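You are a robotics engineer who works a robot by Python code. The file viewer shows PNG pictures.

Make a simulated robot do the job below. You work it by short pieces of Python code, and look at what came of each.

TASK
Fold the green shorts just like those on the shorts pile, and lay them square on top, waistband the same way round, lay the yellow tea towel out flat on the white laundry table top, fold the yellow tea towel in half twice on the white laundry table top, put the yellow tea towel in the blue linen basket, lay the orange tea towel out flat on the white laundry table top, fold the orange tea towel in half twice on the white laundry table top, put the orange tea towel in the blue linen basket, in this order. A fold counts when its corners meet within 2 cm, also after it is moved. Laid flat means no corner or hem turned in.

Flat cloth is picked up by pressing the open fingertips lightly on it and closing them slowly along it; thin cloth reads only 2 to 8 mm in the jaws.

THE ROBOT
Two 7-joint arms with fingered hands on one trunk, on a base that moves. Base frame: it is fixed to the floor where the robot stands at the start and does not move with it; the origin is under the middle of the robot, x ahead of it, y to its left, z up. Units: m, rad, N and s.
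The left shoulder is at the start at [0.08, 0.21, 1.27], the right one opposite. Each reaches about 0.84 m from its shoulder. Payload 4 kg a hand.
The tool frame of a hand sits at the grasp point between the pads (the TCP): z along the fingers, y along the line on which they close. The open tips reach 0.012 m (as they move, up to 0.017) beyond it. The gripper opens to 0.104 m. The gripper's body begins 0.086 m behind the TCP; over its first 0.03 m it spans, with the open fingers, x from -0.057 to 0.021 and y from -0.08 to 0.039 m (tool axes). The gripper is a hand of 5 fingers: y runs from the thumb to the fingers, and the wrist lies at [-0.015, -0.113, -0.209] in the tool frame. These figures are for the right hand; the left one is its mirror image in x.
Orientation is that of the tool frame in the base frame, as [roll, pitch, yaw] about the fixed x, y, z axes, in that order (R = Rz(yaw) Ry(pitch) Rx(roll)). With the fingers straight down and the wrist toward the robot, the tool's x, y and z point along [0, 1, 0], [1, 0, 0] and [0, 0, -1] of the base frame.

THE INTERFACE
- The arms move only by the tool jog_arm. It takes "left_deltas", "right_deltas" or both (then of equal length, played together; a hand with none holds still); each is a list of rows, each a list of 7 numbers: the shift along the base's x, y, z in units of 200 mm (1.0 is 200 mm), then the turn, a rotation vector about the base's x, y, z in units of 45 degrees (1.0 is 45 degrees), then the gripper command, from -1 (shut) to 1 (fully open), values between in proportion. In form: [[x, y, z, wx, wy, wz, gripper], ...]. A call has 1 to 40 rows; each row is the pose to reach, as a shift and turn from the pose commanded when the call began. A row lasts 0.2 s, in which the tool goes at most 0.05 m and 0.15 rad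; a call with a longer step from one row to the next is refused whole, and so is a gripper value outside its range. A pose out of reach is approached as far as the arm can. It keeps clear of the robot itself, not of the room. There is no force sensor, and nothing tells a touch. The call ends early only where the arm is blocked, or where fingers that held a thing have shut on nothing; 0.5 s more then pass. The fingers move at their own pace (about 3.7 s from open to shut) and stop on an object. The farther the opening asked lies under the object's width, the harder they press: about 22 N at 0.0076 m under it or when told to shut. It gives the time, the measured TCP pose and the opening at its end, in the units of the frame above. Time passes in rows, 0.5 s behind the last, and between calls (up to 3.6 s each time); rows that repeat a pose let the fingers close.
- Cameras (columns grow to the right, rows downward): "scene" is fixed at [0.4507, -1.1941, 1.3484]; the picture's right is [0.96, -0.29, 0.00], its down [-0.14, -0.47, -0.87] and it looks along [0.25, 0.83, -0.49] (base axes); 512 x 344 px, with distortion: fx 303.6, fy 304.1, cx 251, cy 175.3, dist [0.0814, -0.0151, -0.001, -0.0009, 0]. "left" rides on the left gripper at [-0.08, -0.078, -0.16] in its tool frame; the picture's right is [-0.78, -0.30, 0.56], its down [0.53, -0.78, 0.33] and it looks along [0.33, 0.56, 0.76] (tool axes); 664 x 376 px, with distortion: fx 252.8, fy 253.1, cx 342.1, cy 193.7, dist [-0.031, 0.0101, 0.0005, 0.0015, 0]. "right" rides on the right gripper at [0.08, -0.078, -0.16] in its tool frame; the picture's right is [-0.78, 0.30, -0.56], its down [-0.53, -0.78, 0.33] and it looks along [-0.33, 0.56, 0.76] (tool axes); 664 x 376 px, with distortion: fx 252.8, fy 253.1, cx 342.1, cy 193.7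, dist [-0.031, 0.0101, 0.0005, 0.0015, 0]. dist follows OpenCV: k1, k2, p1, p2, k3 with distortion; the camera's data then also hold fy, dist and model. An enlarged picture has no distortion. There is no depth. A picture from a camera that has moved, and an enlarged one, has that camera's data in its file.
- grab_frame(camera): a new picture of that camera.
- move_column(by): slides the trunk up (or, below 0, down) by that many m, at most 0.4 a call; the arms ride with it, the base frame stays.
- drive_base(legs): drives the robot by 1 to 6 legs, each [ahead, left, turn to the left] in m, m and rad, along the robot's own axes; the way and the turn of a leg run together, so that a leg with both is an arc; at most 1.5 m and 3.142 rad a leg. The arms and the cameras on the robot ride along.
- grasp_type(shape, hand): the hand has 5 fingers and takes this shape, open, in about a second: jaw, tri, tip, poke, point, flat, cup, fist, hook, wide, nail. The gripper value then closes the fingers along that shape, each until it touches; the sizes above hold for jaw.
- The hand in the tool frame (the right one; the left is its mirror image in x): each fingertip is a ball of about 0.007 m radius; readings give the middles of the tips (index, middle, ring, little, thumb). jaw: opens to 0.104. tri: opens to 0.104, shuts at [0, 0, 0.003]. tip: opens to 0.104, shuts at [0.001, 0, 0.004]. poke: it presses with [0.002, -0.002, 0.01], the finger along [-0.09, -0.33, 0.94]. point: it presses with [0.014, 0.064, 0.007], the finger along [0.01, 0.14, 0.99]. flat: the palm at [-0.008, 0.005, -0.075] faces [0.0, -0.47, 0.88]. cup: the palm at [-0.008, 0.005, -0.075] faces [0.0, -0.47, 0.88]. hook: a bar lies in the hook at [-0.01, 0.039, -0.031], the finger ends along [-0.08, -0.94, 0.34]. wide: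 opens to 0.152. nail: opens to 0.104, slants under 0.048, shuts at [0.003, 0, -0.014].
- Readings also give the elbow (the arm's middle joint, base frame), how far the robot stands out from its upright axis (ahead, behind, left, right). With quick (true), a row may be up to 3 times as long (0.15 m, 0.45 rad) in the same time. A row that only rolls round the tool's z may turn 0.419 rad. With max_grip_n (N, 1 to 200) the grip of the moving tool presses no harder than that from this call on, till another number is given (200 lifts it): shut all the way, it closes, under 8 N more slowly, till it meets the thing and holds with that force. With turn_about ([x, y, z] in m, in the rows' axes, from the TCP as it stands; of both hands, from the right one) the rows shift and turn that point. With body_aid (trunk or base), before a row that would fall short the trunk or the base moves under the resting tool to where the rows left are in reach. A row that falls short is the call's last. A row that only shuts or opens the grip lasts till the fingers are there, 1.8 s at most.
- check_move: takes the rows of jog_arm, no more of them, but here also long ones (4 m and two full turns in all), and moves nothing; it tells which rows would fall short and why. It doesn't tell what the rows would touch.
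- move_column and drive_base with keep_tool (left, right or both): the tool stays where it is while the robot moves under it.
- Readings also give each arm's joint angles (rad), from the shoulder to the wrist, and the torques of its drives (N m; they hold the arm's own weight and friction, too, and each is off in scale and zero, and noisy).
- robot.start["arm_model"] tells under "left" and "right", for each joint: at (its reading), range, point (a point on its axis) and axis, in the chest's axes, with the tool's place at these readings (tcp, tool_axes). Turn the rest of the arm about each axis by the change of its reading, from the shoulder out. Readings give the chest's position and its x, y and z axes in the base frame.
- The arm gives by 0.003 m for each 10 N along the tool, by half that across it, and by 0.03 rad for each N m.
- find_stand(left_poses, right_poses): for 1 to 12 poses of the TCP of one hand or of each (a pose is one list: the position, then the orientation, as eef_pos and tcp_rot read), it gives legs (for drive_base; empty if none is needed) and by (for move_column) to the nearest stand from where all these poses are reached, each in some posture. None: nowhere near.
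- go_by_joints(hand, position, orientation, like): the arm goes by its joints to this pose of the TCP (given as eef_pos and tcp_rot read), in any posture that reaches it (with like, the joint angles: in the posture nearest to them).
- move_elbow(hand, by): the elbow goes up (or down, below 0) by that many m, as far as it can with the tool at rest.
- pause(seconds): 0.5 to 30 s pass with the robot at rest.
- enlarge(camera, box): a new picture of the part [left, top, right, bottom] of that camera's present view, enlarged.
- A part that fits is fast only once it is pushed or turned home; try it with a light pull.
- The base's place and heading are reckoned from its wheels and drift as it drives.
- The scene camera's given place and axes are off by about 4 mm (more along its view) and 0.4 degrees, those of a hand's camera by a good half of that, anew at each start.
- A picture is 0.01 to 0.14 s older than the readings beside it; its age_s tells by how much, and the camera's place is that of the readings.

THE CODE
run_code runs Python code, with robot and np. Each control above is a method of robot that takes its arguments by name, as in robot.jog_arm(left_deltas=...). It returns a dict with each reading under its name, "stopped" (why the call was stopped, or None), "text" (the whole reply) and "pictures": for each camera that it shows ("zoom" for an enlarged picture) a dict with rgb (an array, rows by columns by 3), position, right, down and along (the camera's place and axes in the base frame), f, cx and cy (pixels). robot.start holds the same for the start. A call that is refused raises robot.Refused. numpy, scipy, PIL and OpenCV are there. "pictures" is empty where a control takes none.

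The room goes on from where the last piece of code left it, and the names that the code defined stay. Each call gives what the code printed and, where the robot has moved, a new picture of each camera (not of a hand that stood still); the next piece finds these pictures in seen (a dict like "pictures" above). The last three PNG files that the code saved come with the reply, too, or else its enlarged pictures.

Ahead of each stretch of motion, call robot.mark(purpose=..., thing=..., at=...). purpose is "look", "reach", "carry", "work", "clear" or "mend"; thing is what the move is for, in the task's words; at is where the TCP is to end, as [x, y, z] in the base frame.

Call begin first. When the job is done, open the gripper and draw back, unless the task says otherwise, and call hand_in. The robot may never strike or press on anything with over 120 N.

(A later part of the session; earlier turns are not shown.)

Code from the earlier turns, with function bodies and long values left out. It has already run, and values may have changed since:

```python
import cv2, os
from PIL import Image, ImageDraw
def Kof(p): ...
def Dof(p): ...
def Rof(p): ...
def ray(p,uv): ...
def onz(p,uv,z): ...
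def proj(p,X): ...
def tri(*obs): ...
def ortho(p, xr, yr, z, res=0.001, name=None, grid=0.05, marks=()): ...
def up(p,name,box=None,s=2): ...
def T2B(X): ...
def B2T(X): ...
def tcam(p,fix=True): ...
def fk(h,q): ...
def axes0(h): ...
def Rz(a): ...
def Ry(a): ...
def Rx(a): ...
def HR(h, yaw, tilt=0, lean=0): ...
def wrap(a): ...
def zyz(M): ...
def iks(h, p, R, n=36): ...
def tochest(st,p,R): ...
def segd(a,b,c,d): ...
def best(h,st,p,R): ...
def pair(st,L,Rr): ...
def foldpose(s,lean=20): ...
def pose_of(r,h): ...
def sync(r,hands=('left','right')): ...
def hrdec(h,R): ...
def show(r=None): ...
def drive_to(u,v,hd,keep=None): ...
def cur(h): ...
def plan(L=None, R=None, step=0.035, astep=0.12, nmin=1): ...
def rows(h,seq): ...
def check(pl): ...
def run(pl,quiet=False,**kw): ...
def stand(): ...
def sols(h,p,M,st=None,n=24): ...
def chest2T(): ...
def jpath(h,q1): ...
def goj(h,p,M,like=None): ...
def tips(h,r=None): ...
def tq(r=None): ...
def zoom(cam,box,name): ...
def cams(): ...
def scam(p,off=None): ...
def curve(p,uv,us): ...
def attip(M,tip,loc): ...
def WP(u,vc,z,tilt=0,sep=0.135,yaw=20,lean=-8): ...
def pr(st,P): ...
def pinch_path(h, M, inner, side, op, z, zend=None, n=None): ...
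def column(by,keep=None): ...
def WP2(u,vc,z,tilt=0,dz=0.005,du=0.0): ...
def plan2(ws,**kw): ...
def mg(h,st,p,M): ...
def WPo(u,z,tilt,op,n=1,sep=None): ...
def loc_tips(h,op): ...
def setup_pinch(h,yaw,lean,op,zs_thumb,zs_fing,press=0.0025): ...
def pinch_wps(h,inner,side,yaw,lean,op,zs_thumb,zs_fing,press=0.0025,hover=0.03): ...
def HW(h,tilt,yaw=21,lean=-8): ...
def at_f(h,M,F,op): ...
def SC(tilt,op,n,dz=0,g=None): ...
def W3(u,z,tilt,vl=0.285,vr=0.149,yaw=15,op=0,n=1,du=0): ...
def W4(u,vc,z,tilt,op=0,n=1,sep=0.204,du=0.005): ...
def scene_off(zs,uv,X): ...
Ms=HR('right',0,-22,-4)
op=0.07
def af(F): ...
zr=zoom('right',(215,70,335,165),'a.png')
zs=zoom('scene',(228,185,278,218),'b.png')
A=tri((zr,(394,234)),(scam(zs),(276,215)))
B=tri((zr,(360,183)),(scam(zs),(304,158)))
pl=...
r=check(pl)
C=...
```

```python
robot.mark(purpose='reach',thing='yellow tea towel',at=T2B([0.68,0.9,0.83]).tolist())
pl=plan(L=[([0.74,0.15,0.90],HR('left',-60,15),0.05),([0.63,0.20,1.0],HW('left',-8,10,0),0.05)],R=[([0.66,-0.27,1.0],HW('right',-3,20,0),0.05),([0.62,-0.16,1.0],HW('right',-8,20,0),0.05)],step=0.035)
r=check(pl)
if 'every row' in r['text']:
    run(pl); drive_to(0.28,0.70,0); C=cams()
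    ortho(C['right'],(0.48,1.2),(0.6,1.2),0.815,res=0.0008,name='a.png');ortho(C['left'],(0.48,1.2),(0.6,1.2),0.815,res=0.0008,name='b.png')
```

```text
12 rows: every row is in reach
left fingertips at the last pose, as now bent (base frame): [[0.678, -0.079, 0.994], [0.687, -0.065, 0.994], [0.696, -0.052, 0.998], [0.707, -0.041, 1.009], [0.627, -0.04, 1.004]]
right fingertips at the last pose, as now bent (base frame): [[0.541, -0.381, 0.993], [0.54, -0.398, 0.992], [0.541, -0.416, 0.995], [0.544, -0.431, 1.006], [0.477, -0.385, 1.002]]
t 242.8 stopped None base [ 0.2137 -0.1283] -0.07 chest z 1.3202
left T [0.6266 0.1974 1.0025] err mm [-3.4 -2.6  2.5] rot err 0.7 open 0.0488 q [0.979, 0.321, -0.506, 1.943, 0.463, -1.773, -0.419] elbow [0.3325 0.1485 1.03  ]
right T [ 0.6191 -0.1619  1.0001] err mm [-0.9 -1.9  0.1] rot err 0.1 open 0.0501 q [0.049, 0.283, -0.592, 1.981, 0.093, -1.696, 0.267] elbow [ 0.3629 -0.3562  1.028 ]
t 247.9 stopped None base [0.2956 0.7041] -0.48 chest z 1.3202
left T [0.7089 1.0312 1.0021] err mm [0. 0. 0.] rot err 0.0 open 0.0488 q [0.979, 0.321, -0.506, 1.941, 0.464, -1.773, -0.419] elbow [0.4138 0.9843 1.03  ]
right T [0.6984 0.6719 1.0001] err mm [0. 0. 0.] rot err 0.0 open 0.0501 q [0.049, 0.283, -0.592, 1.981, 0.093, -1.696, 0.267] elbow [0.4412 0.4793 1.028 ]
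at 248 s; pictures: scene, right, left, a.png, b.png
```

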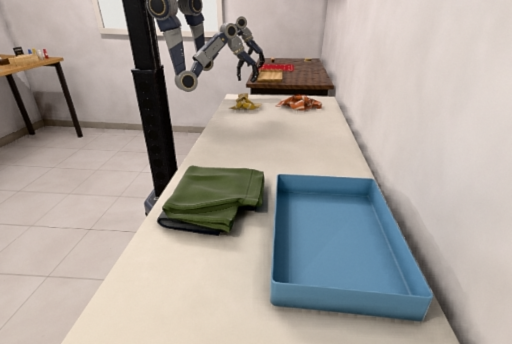

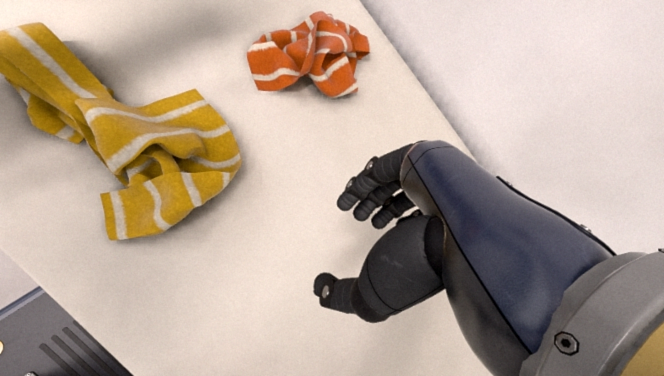

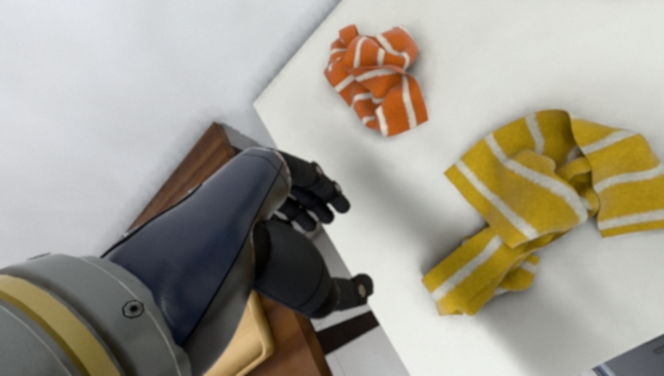

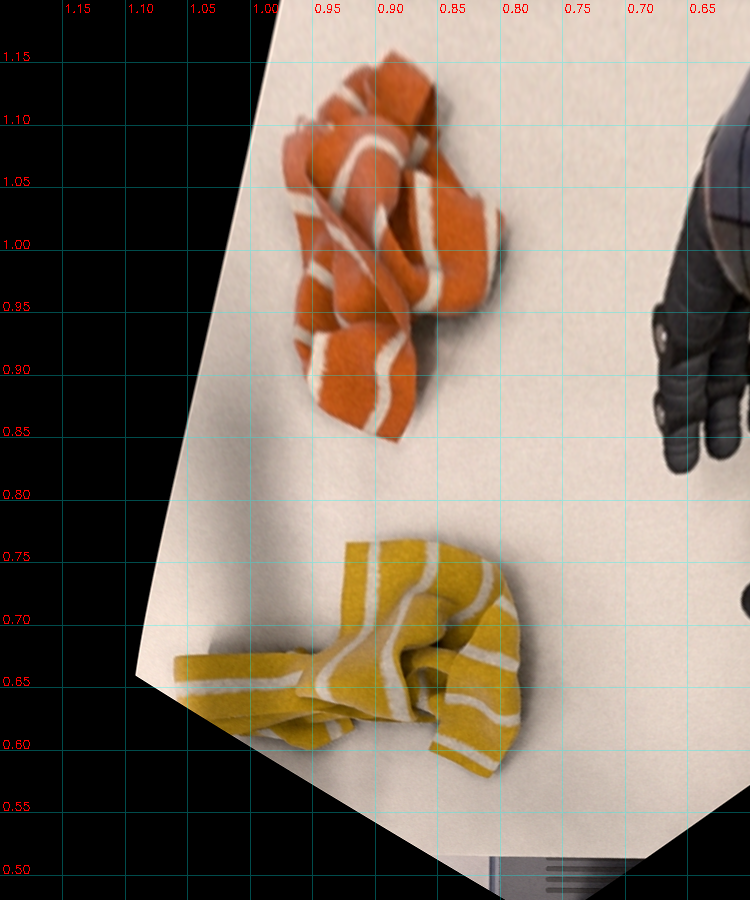

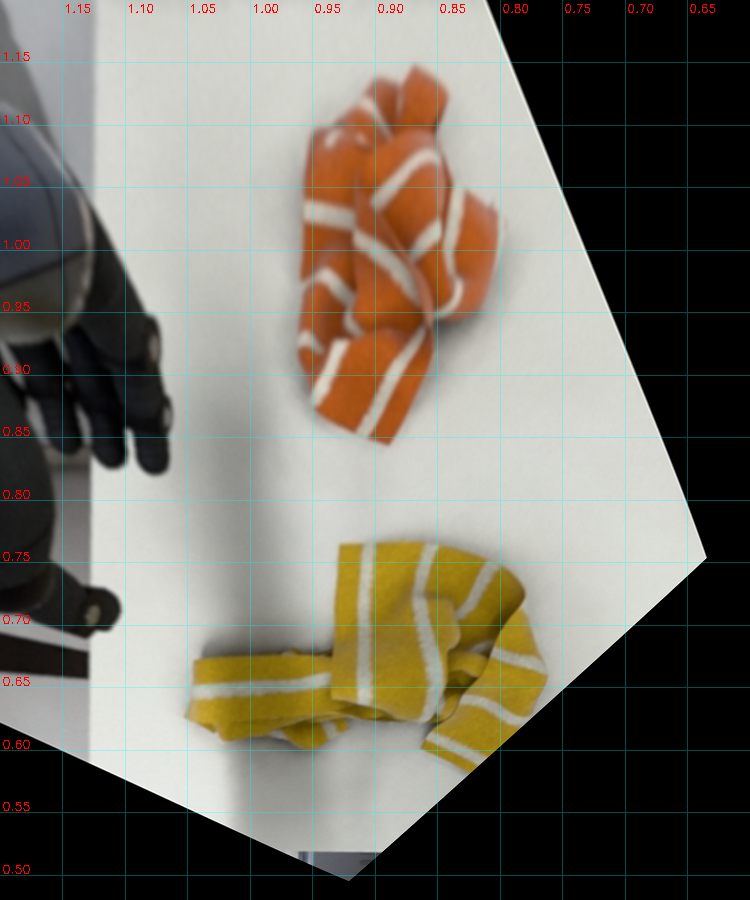

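```python
zr=zoom('right',(0,15,260,250),'a.png'); zl=zoom('left',(410,95,664,330),'b.png'); zs=zoom('scene',(222,85,272,118),'c.png')
up(C['right'],'a.png',box=(0,10,260,250),s=4); up(C['left'],'b.png',box=(410,95,664,330),s=4)
```

```text
at 248 s; pictures: c.png, a.png, b.png
```

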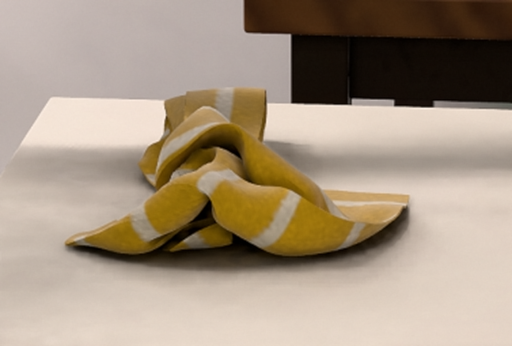

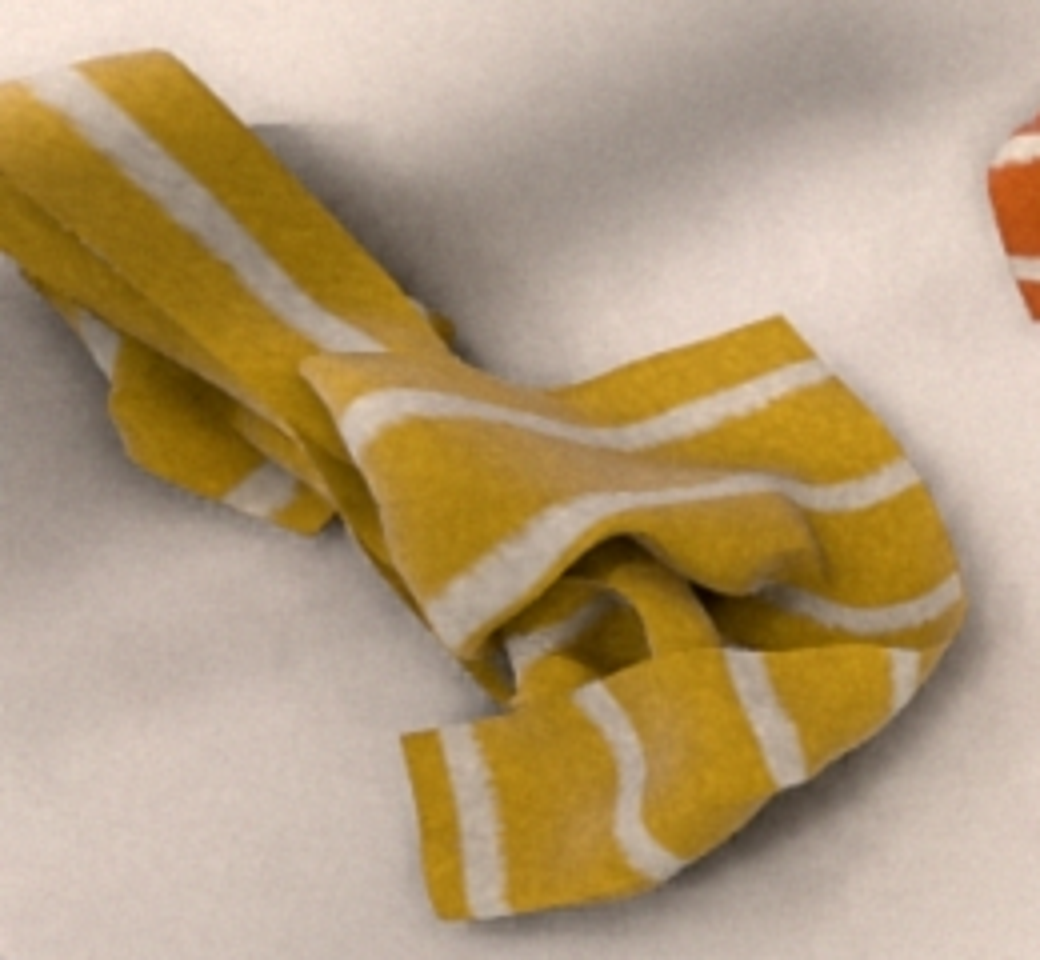

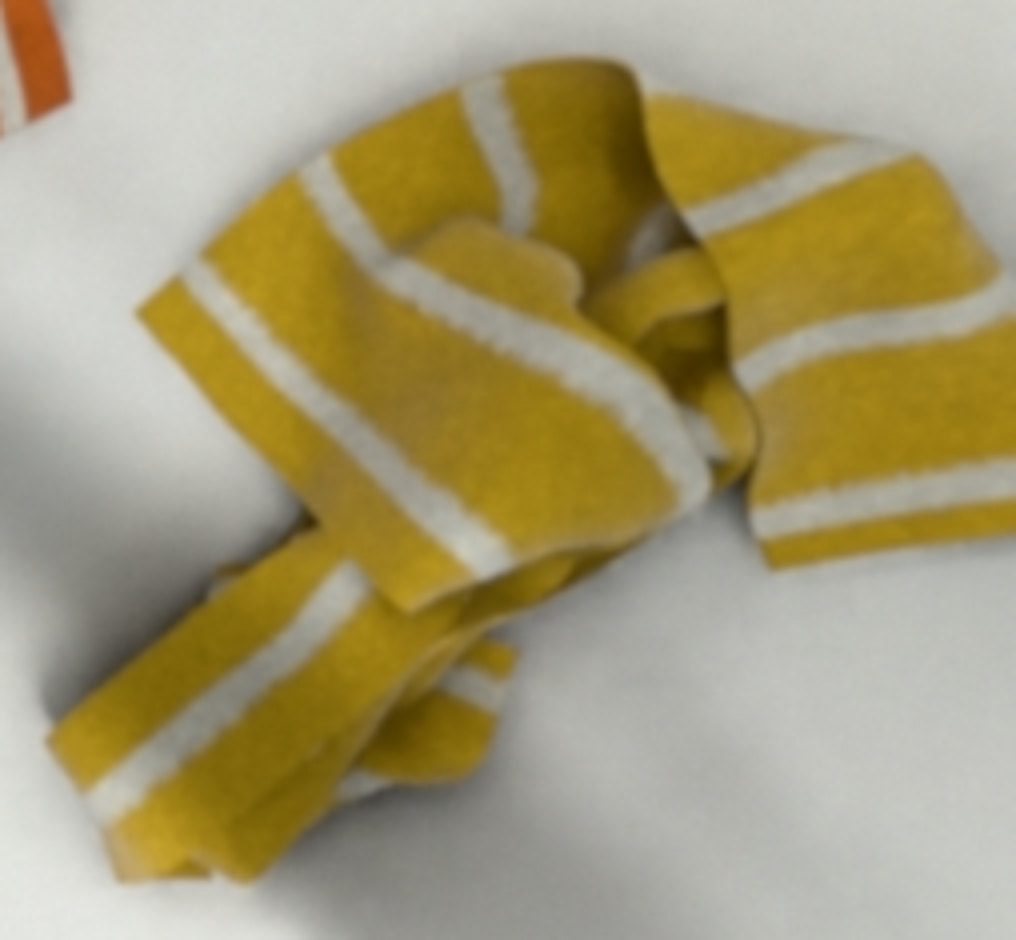

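```python
def RP(x,y): return (x/4-0.375,10+y/4-0.375)
def LP(x,y): return (410+x/4-0.375,95+y/4-0.375)
for nm,a,b in [('A',(780,317),(137,314)),('B',(402,737),(772,570)),('s1 at A',(820,370),(193,266)),('s2',(912,475),(316,163)),('s3',(957,590),(482,82)),('s7',(455,728),(755,522)),('s6',(590,688),(738,378)),('s5',(745,648),(692,222)),('heap top',(302,365),(410,610))]:
    print(nm,tri((C['right'],RP(*a)),(C['left'],LP(*b))))
print(onz(C['right'],RP(440,918),0.81))
for st in [(0.296,0.704,0,1.32),(0.28,0.80,0,1.32),(0.28,0.80,15,1.32),(0.24,0.84,0,1.30)]:
    print(st,[pr(st,(([0.8,1.06,1.0],HR('left',-10)),([0.61,0.84,0.82],HR('right',y)))) for y in (-45,-25,0)],pr(st,(([0.745,0.905,0.82],HR('left',10)),([0.68,0.63,0.88],HR('right',30)))))
```

```text
A (array([0.7678, 0.9273, 0.8062]), [0.0012, 0.0012])
B (array([0.6   , 0.8607, 0.8044]), [0.0004, 0.0004])
s1 at A (array([0.7663, 0.903 , 0.8083]), [0.0003, 0.0003])
s2 (array([0.7651, 0.8531, 0.8122]), [0.0007, 0.0007])
s3 (array([0.7471, 0.8079, 0.8207]), [0.0002, 0.0002])
s7 (array([0.611 , 0.8548, 0.807 ]), [0.0006, 0.0006])
s6 (array([0.6415, 0.8375, 0.8311]), [0.0001, 0.0001])
s5 (array([0.6766, 0.82  , 0.8474]), [0.0007, 0.0007])
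heap top (array([0.6418, 0.937 , 0.8526]), [0.0002, 0.0002])
[0.5775 0.8111 0.81  ]
(0.296, 0.704, 0, 1.32) [(0.55, 0.38, 0.302), (0.55, 0.49, 0.311), (0.55, 0.56, 0.311)] (0.5, 0.47, 0.273)
(0.28, 0.8, 0, 1.32) [(0.74, 0.32, 0.302), (0.74, 0.46, 0.311), (0.74, 0.59, 0.311)] (0.58, 0.57, 0.273)
(0.28, 0.8, 15, 1.32) [(0.79, 0.2, 0.302), (0.79, 0.41, 0.311), (0.79, 0.72, 0.311)] (0.76, 0.56, 0.273)
(0.24, 0.84, 0, 1.3) [(0.76, 0.38, 0.302), (0.76, 0.47, 0.311), (0.76, 0.61, 0.311)] (0.76, 0.55, 0.273)
at 248 s; pictures: none, as the robot has not moved
```

```python
robot.mark(purpose='reach',thing='yellow tea towel',at=T2B([0.61,0.835,0.812]).tolist())
w=pinch_wps('right',(0.626,0.831),1,-24,4,0.038,0.802,0.8035,press=0.003,hover=0.05)
LA=([0.82,1.06,1.0],HR('left',-15,0,0),0.04)
w=[([0.61,0.80,0.92],w[0][1],0.038)]+w
pl=plan(L=[LA]*len(w),R=w)
r=check(pl)
if 'every row' in r['text']:
    run(pl); tq()
    zoom('right',(220,130,460,330),'a.png')
    p,M,_=cur('right')
    run(plan(R=[(p+[0.0,-0.02,0.05],HR('right',-15,0,2),0)],step=0.02)); C=cams()
    zoom('right',(200,100,460,330),'b.png');ortho(C['left'],(0.48,0.95),(0.6,1.15),0.81,res=0.0007,name='c.png')
```

```text
23 rows: every row is in reach
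left fingertips at the last pose, as now bent (base frame): [[1.184, 0.64, 0.997], [1.195, 0.654, 0.997], [1.204, 0.667, 1.001], [1.215, 0.677, 1.013], [1.136, 0.685, 0.997]]
right fingertips at the last pose, as now bent (base frame): [[0.914, 0.516, 0.808], [0.902, 0.504, 0.809], [0.89, 0.492, 0.814], [0.881, 0.481, 0.827], [0.865, 0.559, 0.805]]
t 253.7 stopped None base [0.2955 0.7042] -0.48 chest z 1.3202
left T [0.8198 1.059  1.0002] err mm [-0.2 -1.   0.2] rot err 0.2 open 0.0398 q [0.852, 0.552, -0.466, 1.562, 0.6, -1.489, -0.508] elbow [0.4657 1.0263 1.055 ]
right T [0.617  0.8366 0.8127] err mm [0.6 1.3 2.8] rot err 0.6 open 0.0055 q [-0.871, 0.51, -0.723, 0.983, -0.321, -1.669, 1.88] elbow [0.4712 0.587  1.051 ]
   left tq [0.88, 11.65, 1.53, 5.15, 0.4, 0.58, -0.06] tips z [0.9886 0.9886 0.9931 1.0052 0.9903] local [ 0.0266  0.0045  0.0268  0.0046 -0.0277  0.0029]
   right tq [0.11, 7.05, 0.88, 3.54, 0.03, -0.3, -0.15] tips z [0.8018 0.8045 0.8077 0.8213 0.8064] local [ 0.0112  0.0043  0.0042  0.0022 -0.002  -0.0009]
t 254.8 stopped None base [0.2955 0.7042] -0.48 chest z 1.3201
left T [0.8198 1.059  1.0006] err mm [-0.2 -1.   0.6] rot err 0.2 open 0.0398 q [0.853, 0.553, -0.464, 1.564, 0.602, -1.491, -0.51] elbow [0.4657 1.0263 1.055 ]
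right T [0.6163 0.8142 0.8605] err mm [-0.1 -1.   0.6] rot err 0.3 open 0.0051 q [-0.646, 0.374, -0.799, 1.356, -0.384, -1.705, 1.604] elbow [0.4603 0.5403 1.036 ]
at 255 s; pictures: scene, right, left, a.png, b.png, c.png
```

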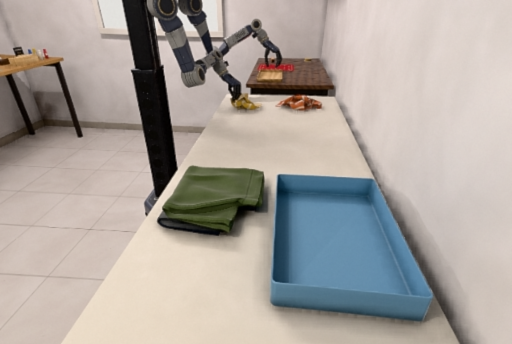

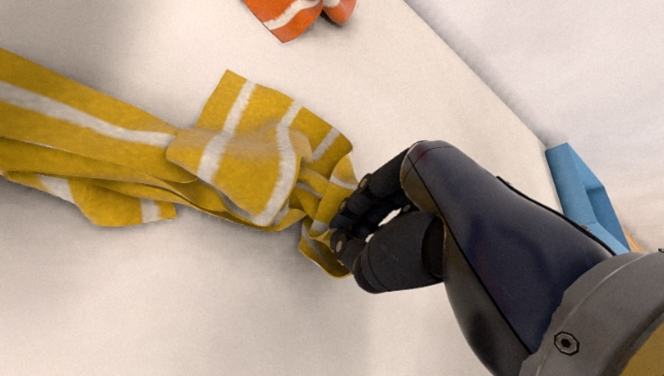

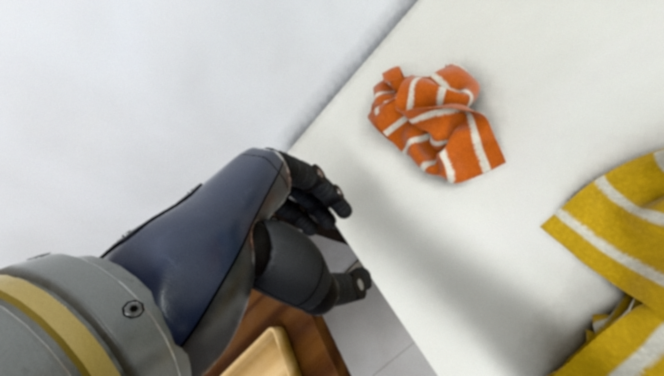

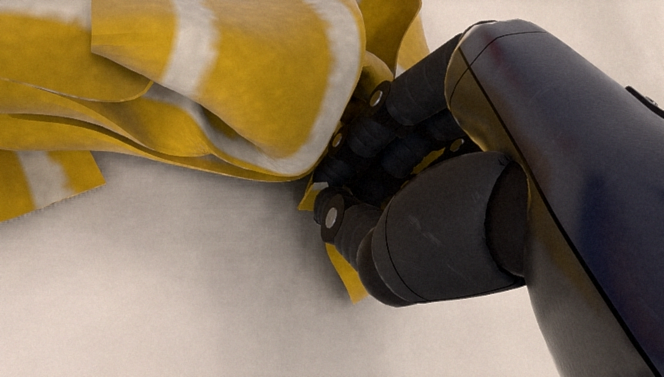

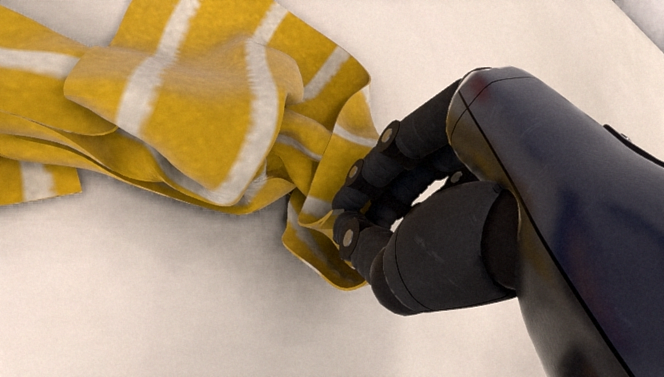

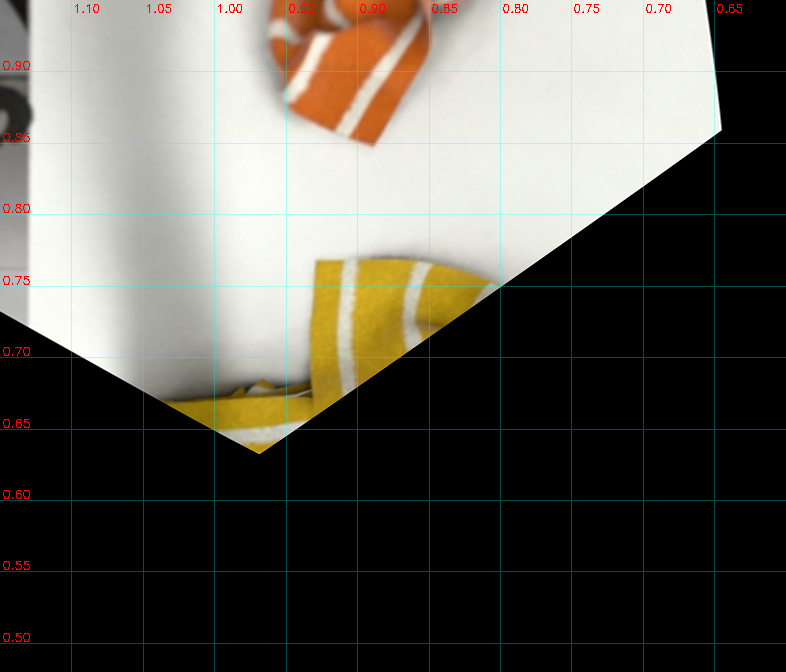

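```python
robot.mark(purpose='reach',thing='yellow tea towel',at=T2B([0.74,0.897,0.812]).tolist())
RA=([0.65,0.70,0.89],HR('right',25,0,0),0)
w=pinch_wps('left',(0.730,0.894),-1,15,0,0.04,0.8035,0.802,press=0.003,hover=0.06)
pl=plan(L=[([0.77,0.95,0.93],HR('left',5,0,0),0.04),w[0]],R=[RA,RA],step=0.025)
r=check(pl)
if 'every row' in r['text']:
    run(pl); C=cams()
    ortho(C['left'],(0.6,0.9),(0.7,1.05),0.806,res=0.0005,name='c.png',grid=0.02,marks=[(0.73,0.894)])
```

```text
10 rows: every row is in reach
left fingertips at the last pose, as now bent (base frame): [[1.069, 0.533, 0.867], [1.071, 0.55, 0.867], [1.074, 0.565, 0.871], [1.078, 0.581, 0.883], [1.015, 0.546, 0.868]]
right fingertips at the last pose, as now bent (base frame): [[0.878, 0.403, 0.886], [0.873, 0.386, 0.888], [0.872, 0.37, 0.89], [0.876, 0.355, 0.902], [0.866, 0.398, 0.891]]
t 257.2 stopped None base [0.2955 0.7042] -0.48 chest z 1.3201
left T [0.7558 0.899  0.8713] err mm [-0.7 -2.2  0.9] rot err 0.1 open 0.0398 q [0.581, -0.04, -0.667, 1.737, -0.262, -1.103, 0.394] elbow [0.3484 0.9096 1.021 ]
right T [0.65   0.6989 0.8903] err mm [ 0.  -1.1  0.3] rot err 0.1 open 0.0 q [-0.103, -0.173, -0.51, 1.897, -0.187, -1.105, 0.162] elbow [0.3065 0.4777 1.028 ]
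at 258 s; pictures: scene, right, left, c.png
```

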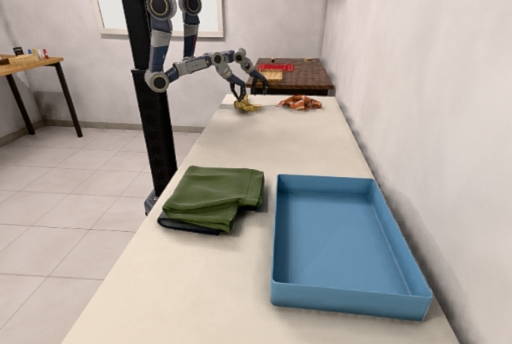

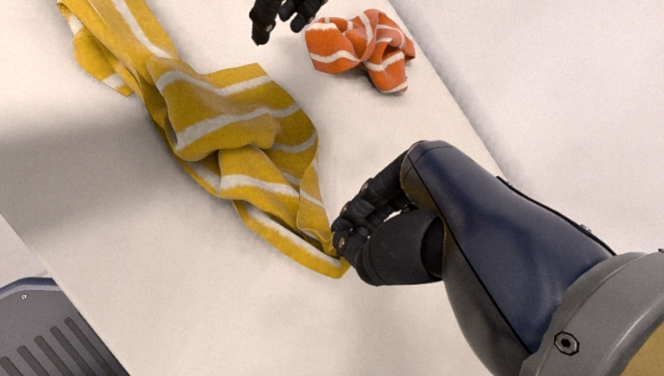

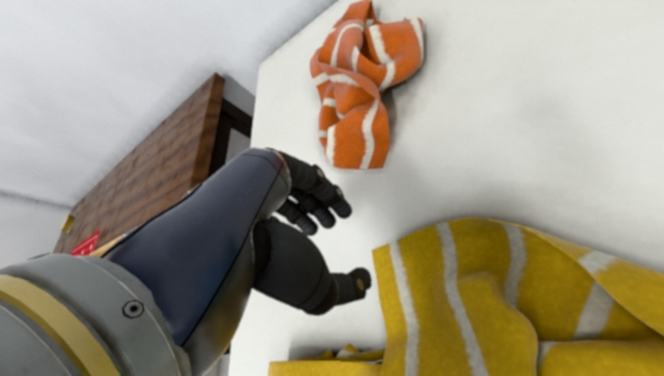

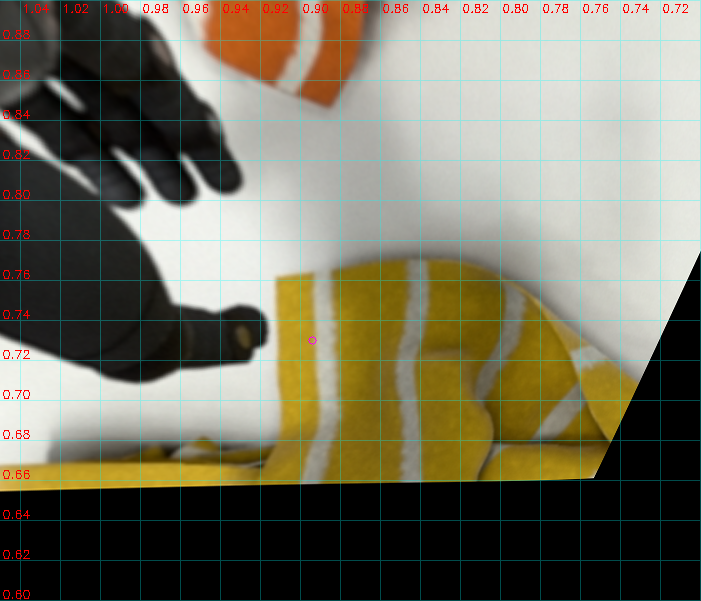

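```python
tq()
zoom('right',(270,180,430,310),'a.png'); zoom('scene',(215,70,285,120),'b.png');
```

```text
left tq [0.44, 3.73, 0.3, 6.24, -0.46, 0.75, -0.05] tips z [0.8597 0.8597 0.8642 0.8762 0.8614] local [ 0.0266  0.0045  0.0268  0.0046 -0.0277  0.0029]
   right tq [-0.11, 2.78, -0.26, 6.48, -0.15, 0.91, -0.03] tips z [0.8778 0.8805 0.8836 0.8953 0.8823] local [0.0099 0.0055 0.0058 0.0028 0.0009 0.001 ]
at 258 s; pictures: a.png, b.png
```

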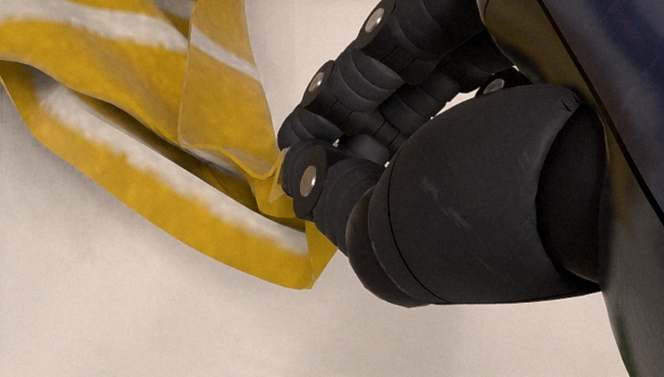

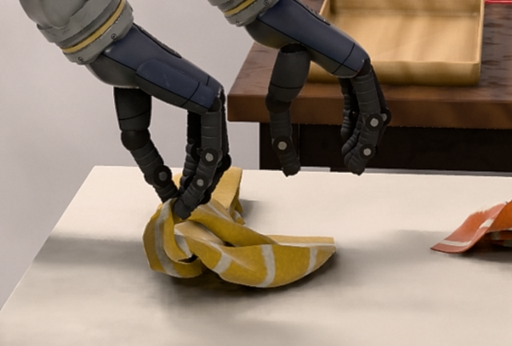

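```python
w=pinch_wps('left',(0.722,0.880),-1,15,0,0.042,0.8035,0.802,press=0.003,hover=0.03)
run(plan(L=w)); tq()
zoom('left',(270,170,430,310),'a.png')
robot.mark(purpose='work',thing='yellow tea towel',at=T2B([0.62,0.55,0.82]).tolist())
run(plan(L=[([0.72,0.89,0.89],HR('left',0,0,0),0)],R=[([0.66,0.69,0.91],HR('right',25,0,0),0)],step=0.02)); tq()
zoom('left',(270,150,560,330),'b.png');zoom('scene',(215,65,285,120),'c.png');
```

```text
t 261.7 stopped None base [0.2955 0.7042] -0.48 chest z 1.3205
left T [0.7317 0.8815 0.812 ] err mm [-0.5 -1.2  2.1] rot err 0.2 open 0.0078 q [0.634, -0.169, -0.698, 1.614, -0.374, -0.883, 0.443] elbow [0.3168 0.8867 1.027 ]
right T [0.6499 0.6988 0.8903] err mm [-0.1 -1.2  0.3] rot err 0.2 open 0.0 q [-0.101, -0.171, -0.51, 1.895, -0.187, -1.103, 0.164] elbow [0.3075 0.4781 1.028 ]
   left tq [0.27, 1.74, -0.64, 5.04, -0.27, 0.37, -0.04] tips z [0.8    0.8013 0.8053 0.8178 0.8056] local [ 0.0131  0.005   0.0103  0.0037 -0.0004 -0.0006]
   right tq [-0.08, 2.58, -0.3, 6.63, -0.14, 0.87, -0.04] tips z [0.8787 0.8801 0.8837 0.8954 0.8834] local [ 0.0114  0.0046  0.0061  0.0032  0.0025 -0.0001]
t 264.1 stopped None base [0.2955 0.7042] -0.48 chest z 1.3205
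left T [0.7203 0.8893 0.8899] err mm [ 0.3 -0.7 -0.1] rot err 0.3 open 0.0037 q [0.604, -0.178, -0.559, 1.897, -0.061, -1.1, -0.063] elbow [0.3144 0.8847 1.028 ]
right T [0.6597 0.689  0.9103] err mm [-0.3 -1.   0.3] rot err 0.2 open 0.0 q [-0.087, -0.138, -0.489, 1.944, -0.141, -1.176, 0.117] elbow [0.3162 0.4806 1.026 ]
   left tq [0.71, 3.31, -0.12, 5.98, -0.1, 0.81, -0.01] tips z [0.8781 0.8805 0.8827 0.8946 0.8835] local [ 0.0127  0.0048  0.008   0.0024  0.0001 -0.0006]
   right tq [-0.09, 3.09, -0.17, 6.46, -0.11, 0.88, -0.03] tips z [0.8987 0.9001 0.9036 0.9153 0.9034] local [ 0.0114  0.0046  0.0061  0.0032  0.0025 -0.0001]
at 264 s; pictures: scene, right, left, a.png, b.png, c.png
```

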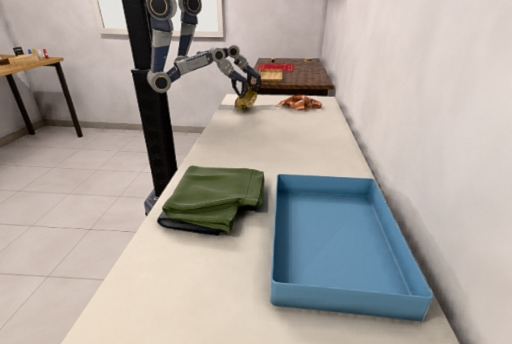

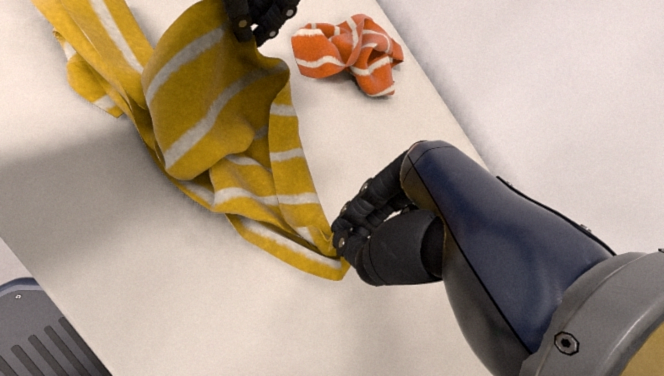

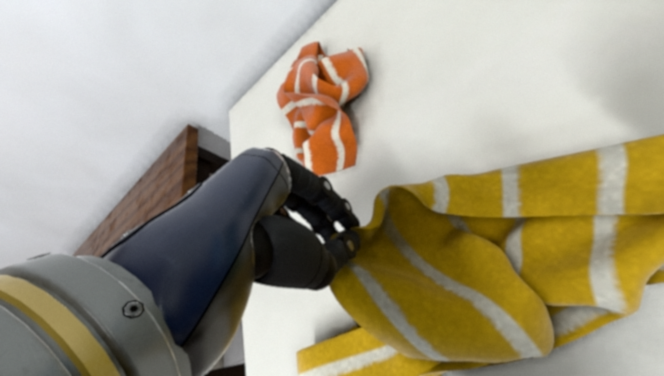

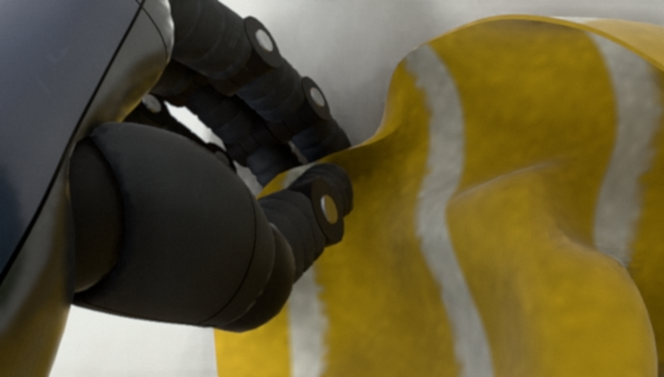

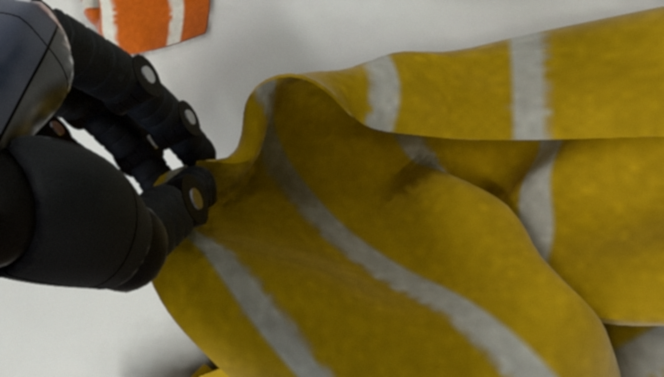

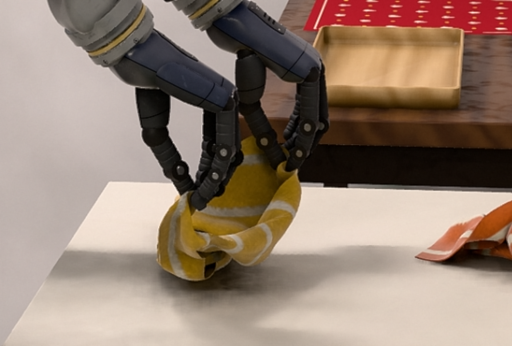

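```python
def W5(u,vc,z,tilt,sep,yl=-15,yr=30,op=0,n=1,lean=0):
    return (([u,vc+sep/2,z],Ry(-np.radians(tilt))@HR('left',yl,0,lean),op,n),([u,vc-sep/2,z],Ry(-np.radians(tilt))@HR('right',yr,0,lean),op,n))
pl=plan2([W5(0.72,0.78,1.02,0,0.24,-8,25),W5(0.76,0.73,1.18,10,0.262),W5(0.78,0.705,1.32,20,0.266)],step=0.025)
r=check(pl)
if 'every row' in r['text']:
    run(pl); column(0.07); r=drive_to(0.36,0.43,0); tq()
    C=cams(); zs=zoom('scene',(195,0,345,170),'c.png')
```

```text
20 rows: every row is in reach
left fingertips at the last pose, as now bent (base frame): [[1.047, 0.46, 1.319], [1.054, 0.479, 1.321], [1.06, 0.494, 1.324], [1.067, 0.507, 1.338], [1.038, 0.472, 1.32]]
right fingertips at the last pose, as now bent (base frame): [[0.95, 0.233, 1.318], [0.946, 0.218, 1.321], [0.943, 0.203, 1.326], [0.943, 0.189, 1.34], [0.94, 0.23, 1.321]]
t 268.6 stopped None base [0.2955 0.7042] -0.48 chest z 1.3206
left T [0.7798 0.8359 1.3209] err mm [-0.2 -2.1  0.9] rot err 0.2 open 0.0032 q [0.417, 1.314, -0.536, 2.039, 0.698, -2.011, 0.494] elbow [0.6364 1.0375 1.228 ]
right T [0.7797 0.5702 1.3199] err mm [-0.3 -1.8 -0.1] rot err 0.2 open 0.0 q [0.347, 1.246, -0.379, 1.981, 0.773, -1.995, 0.154] elbow [0.6326 0.3908 1.207 ]
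t 270.2 stopped None base [0.2955 0.7042] -0.48 chest z 1.3901
left T [0.7799 0.8369 1.3899] err mm [0. 0. 0.] rot err 0.0 open 0.0016 q [0.421, 1.312, -0.538, 2.04, 0.698, -2.009, 0.494] elbow [0.6364 1.0375 1.297 ]
right T [0.7799 0.5712 1.3893] err mm [0. 0. 0.] rot err 0.0 open 0.0 q [0.344, 1.244, -0.379, 1.981, 0.771, -1.995, 0.154] elbow [0.6326 0.3908 1.277 ]
t 272.9 stopped None base [0.3638 0.4247] -0.48 chest z 1.39
left T [0.8463 0.5582 1.3903] err mm [0. 0. 0.] rot err 0.0 open 0.0016 q [0.419, 1.312, -0.534, 2.039, 0.7, -2.007, 0.494] elbow [0.7014 0.7603 1.297 ]
right T [0.8468 0.2926 1.3896] err mm [0. 0. 0.] rot err 0.0 open 0.0 q [0.344, 1.246, -0.377, 1.979, 0.771, -1.997, 0.154] elbow [0.6995 0.1144 1.277 ]
   left tq [1.68, 12.12, 3.17, -0.26, -1.01, 0.45, -0.07] tips z [1.3822 1.3834 1.3862 1.3999 1.3824] local [ 0.0129  0.0053  0.0057  0.003  -0.0004  0.0005]
   right tq [0.43, 11.17, 2.56, 0.49, -0.65, 0.77, -0.09] tips z [1.3812 1.3833 1.3879 1.4022 1.3831] local [0.0114 0.0046 0.0061 0.0032 0.0017 0.0002]
at 274 s; pictures: scene, right, left, c.png
```

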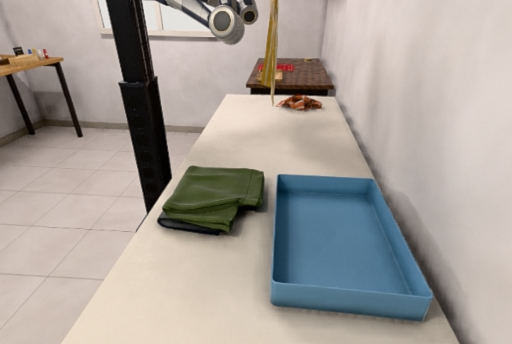

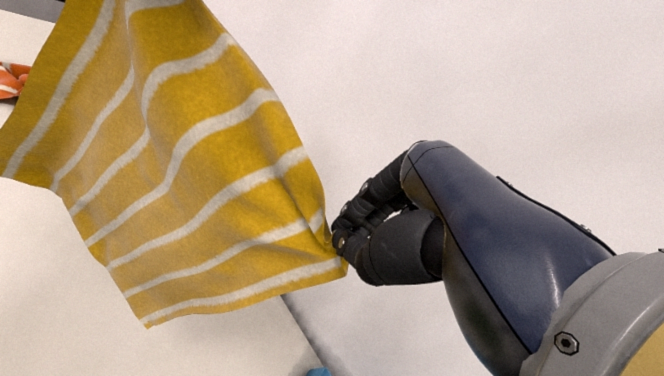

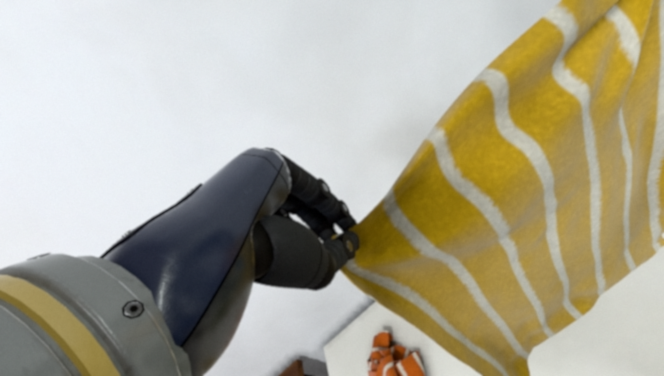

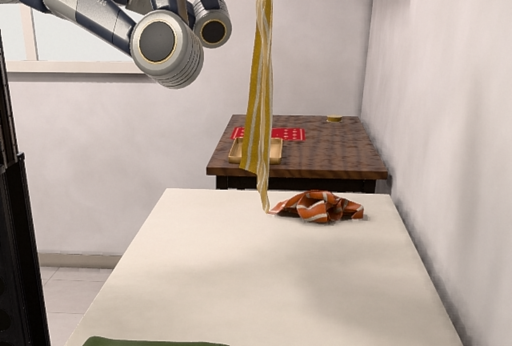

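```python
SOFF=np.array([0.012,-0.012,0])
for nm,a,b in [('s3',(72,213),(578,317)),('s4',(88,245),(600,293)),('s5',(109,267),(632,268)),('s6',(127,295),(661,243)),('top s4',(272,93),(482,76)),('top s3',(228,36),(434,132)),('top s5',(303,151),(555,10))]:
    print(nm,tri((C['right'],a),(C['left'],b)))
print('BR',tri((C['right'],(146,328)),(scam(zs),(266,213))))
print(tips('left')[4],tips('right')[4])
```

```text
s3 (array([0.8043, 0.4727, 1.1108]), [0.0004, 0.0004])
s4 (array([0.8104, 0.4344, 1.0931]), [0.0033, 0.0033])
s5 (array([0.8087, 0.3957, 1.111 ]), [0.001, 0.001])
s6 (array([0.8113, 0.3562, 1.1069]), [0.0018, 0.0018])
top s4 (array([0.8501, 0.4159, 1.4051]), [0.0016, 0.0016])
top s3 (array([0.8406, 0.4633, 1.4062]), [0.0, 0.0])
top s5 (array([0.8437, 0.3657, 1.4053]), [0.0019, 0.0019])
BR (array([0.8524, 0.3054, 0.9754]), [0.005, 0.005])
[0.8453 0.555  1.3894] [0.8486 0.2928 1.3901]
at 274 s; pictures: none, as the robot has not moved
```

```python
robot.mark(purpose='work',thing='yellow tea towel',at=T2B([0.59,0.29,0.82]).tolist())
column(-0.09)
vc=0.425; S=0.276
pl=plan2([W5(1.10,vc,1.26,30,S),W5(1.10,vc,1.228,30,S),W5(1.05,vc,1.195,26,S),W5(0.92,vc,1.07,15,S,-15,35)],step=0.022)
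r=check(pl)
if 'every row' in r['text']:
    run(pl); r=drive_to(0.25,0.425,0)
    C=cams(); zs=zoom('scene',(205,40,345,160),'c.png')
```

```text
t 275.6 stopped None base [0.3638 0.4249] -0.48 chest z 1.2997
left T [0.846  0.5598 1.3007] err mm [0. 0. 0.] rot err 0.0 open 0.0016 q [0.417, 1.316, -0.534, 2.037, 0.7, -2.009, 0.494] elbow [0.7015 0.7602 1.207 ]
right T [0.8464 0.2953 1.3   ] err mm [0. 0. 0.] rot err 0.0 open 0.0 q [0.342, 1.248, -0.379, 1.977, 0.771, -1.995, 0.155] elbow [0.6995 0.1144 1.187 ]
26 rows: every row is in reach
left fingertips at the last pose, as now bent (base frame): [[1.073, 0.156, 1.068], [1.077, 0.173, 1.069], [1.083, 0.188, 1.072], [1.091, 0.201, 1.085], [1.062, 0.166, 1.069]]
right fingertips at the last pose, as now bent (base frame): [[0.97, -0.083, 1.067], [0.967, -0.098, 1.07], [0.966, -0.113, 1.075], [0.968, -0.127, 1.089], [0.959, -0.087, 1.07]]
t 281.4 stopped None base [0.3638 0.4249] -0.48 chest z 1.3003
left T [0.9193 0.5612 1.0696] err mm [-0.7 -1.8 -0.4] rot err 0.5 open 0.0 q [0.618, 0.648, -0.913, 1.876, 0.318, -1.346, 0.244] elbow [0.5746 0.7478 1.054 ]
right T [0.9195 0.287  1.0698] err mm [-0.5  0.  -0.2] rot err 0.4 open 0.0 q [0.548, 0.637, -0.696, 1.791, 0.588, -1.365, -0.271] elbow [0.5756 0.1183 1.05  ]
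t 283.3 stopped None base [0.2483 0.4257] -0.13 chest z 1.3003
left T [0.8036 0.5651 1.0695] err mm [0. 0. 0.] rot err 0.0 open 0.0 q [0.618, 0.649, -0.913, 1.874, 0.319, -1.347, 0.243] elbow [0.4581 0.7494 1.054 ]
right T [0.8057 0.291  1.0698] err mm [0. 0. 0.] rot err 0.0 open 0.0 q [0.546, 0.639, -0.698, 1.789, 0.588, -1.367, -0.269] elbow [0.4636 0.1195 1.05  ]
at 284 s; pictures: scene, right, left, c.png
```

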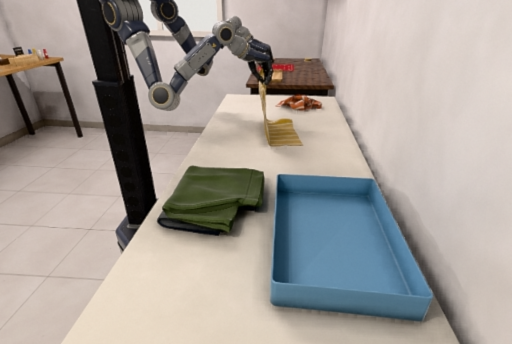

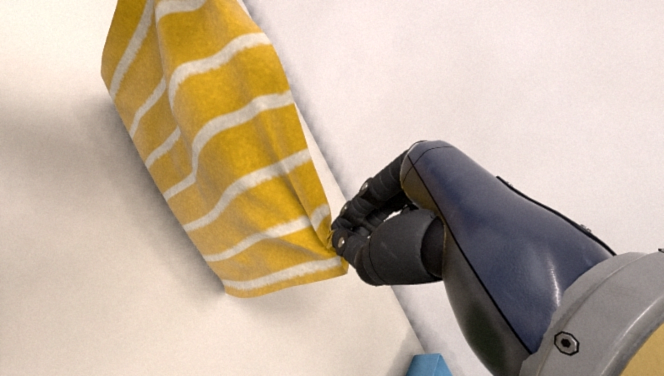

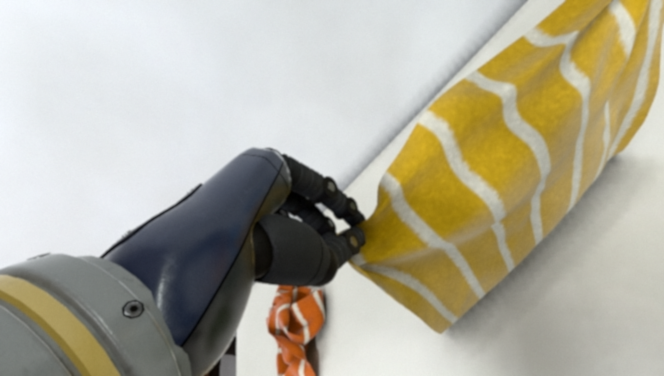

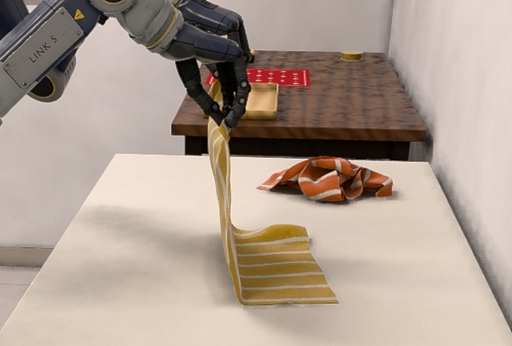

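```python
zs=zoom('scene',(255,110,311,150),'c.png'); Image.fromarray(zs['rgb']).resize((1024,692),Image.BICUBIC).save('c.png')
ortho(scam(zs),(0.72,1.05),(0.2,0.72),0.804,res=0.0006,name='a.png');
```

```text
at 285 s; pictures: c.png, a.png
```

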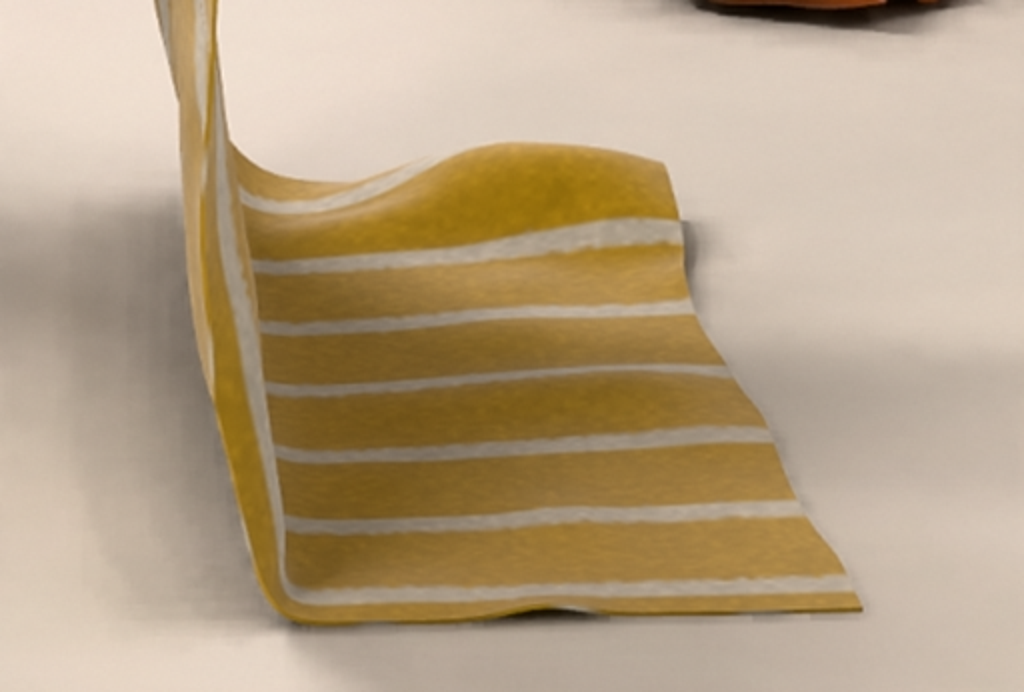

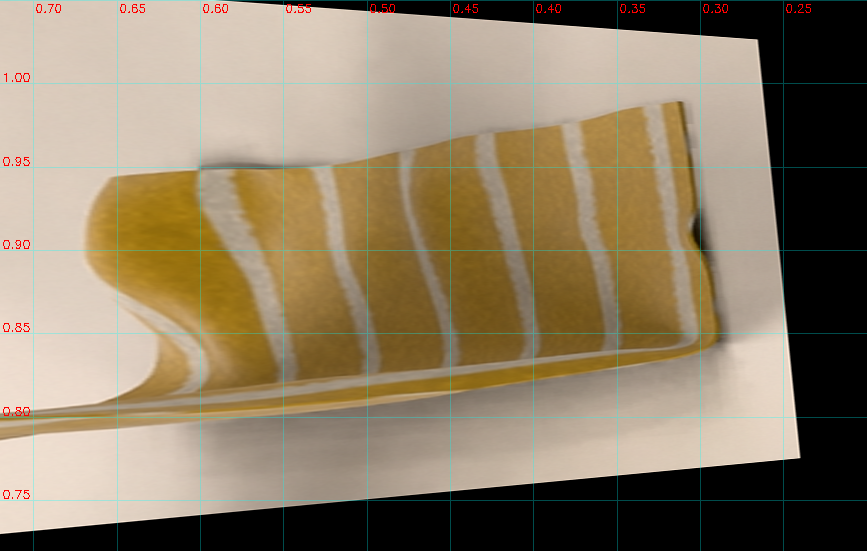

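```python
vc=0.43
pl=plan2([W5(0.72,vc,0.99,14,S,-18,42),W5(0.63,vc,0.895,14,S,-22,50),W5(0.562,vc,0.818,16,S+0.004,-25,55)],step=0.02)
r=check(pl)
if 'every row' in r['text']:
    run(pl); C=cams(); zs=zoom('scene',(190,100,320,160),'c.png')
    zoom('right',(220,130,460,330),'a.png');zoom('left',(240,130,480,330),'b.png')
```

```text
19 rows: every row is in reach
left fingertips at the last pose, as now bent (base frame): [[0.737, 0.293, 0.814], [0.745, 0.318, 0.819], [0.758, 0.329, 0.822], [0.767, 0.34, 0.835], [0.731, 0.305, 0.817]]
right fingertips at the last pose, as now bent (base frame): [[0.639, 0.061, 0.815], [0.642, 0.046, 0.819], [0.645, 0.032, 0.825], [0.652, 0.021, 0.84], [0.632, 0.054, 0.819]]
t 290.2 stopped None base [0.2484 0.4257] -0.13 chest z 1.3006
left T [0.5607 0.569  0.8189] err mm [-1.3 -1.   0.9] rot err 0.2 open 0.0 q [0.211, -0.693, -0.091, 1.894, 0.757, -0.489, -1.197] elbow [0.1257 0.5954 1.082 ]
right T [0.5608 0.2914 0.8188] err mm [-1.2  1.4  0.8] rot err 0.4 open 0.0 q [0.386, -0.534, -0.077, 1.876, 0.808, -1.03, -1.688] elbow [0.17   0.2793 1.053 ]
at 290 s; pictures: scene, right, left, c.png, a.png, b.png
```

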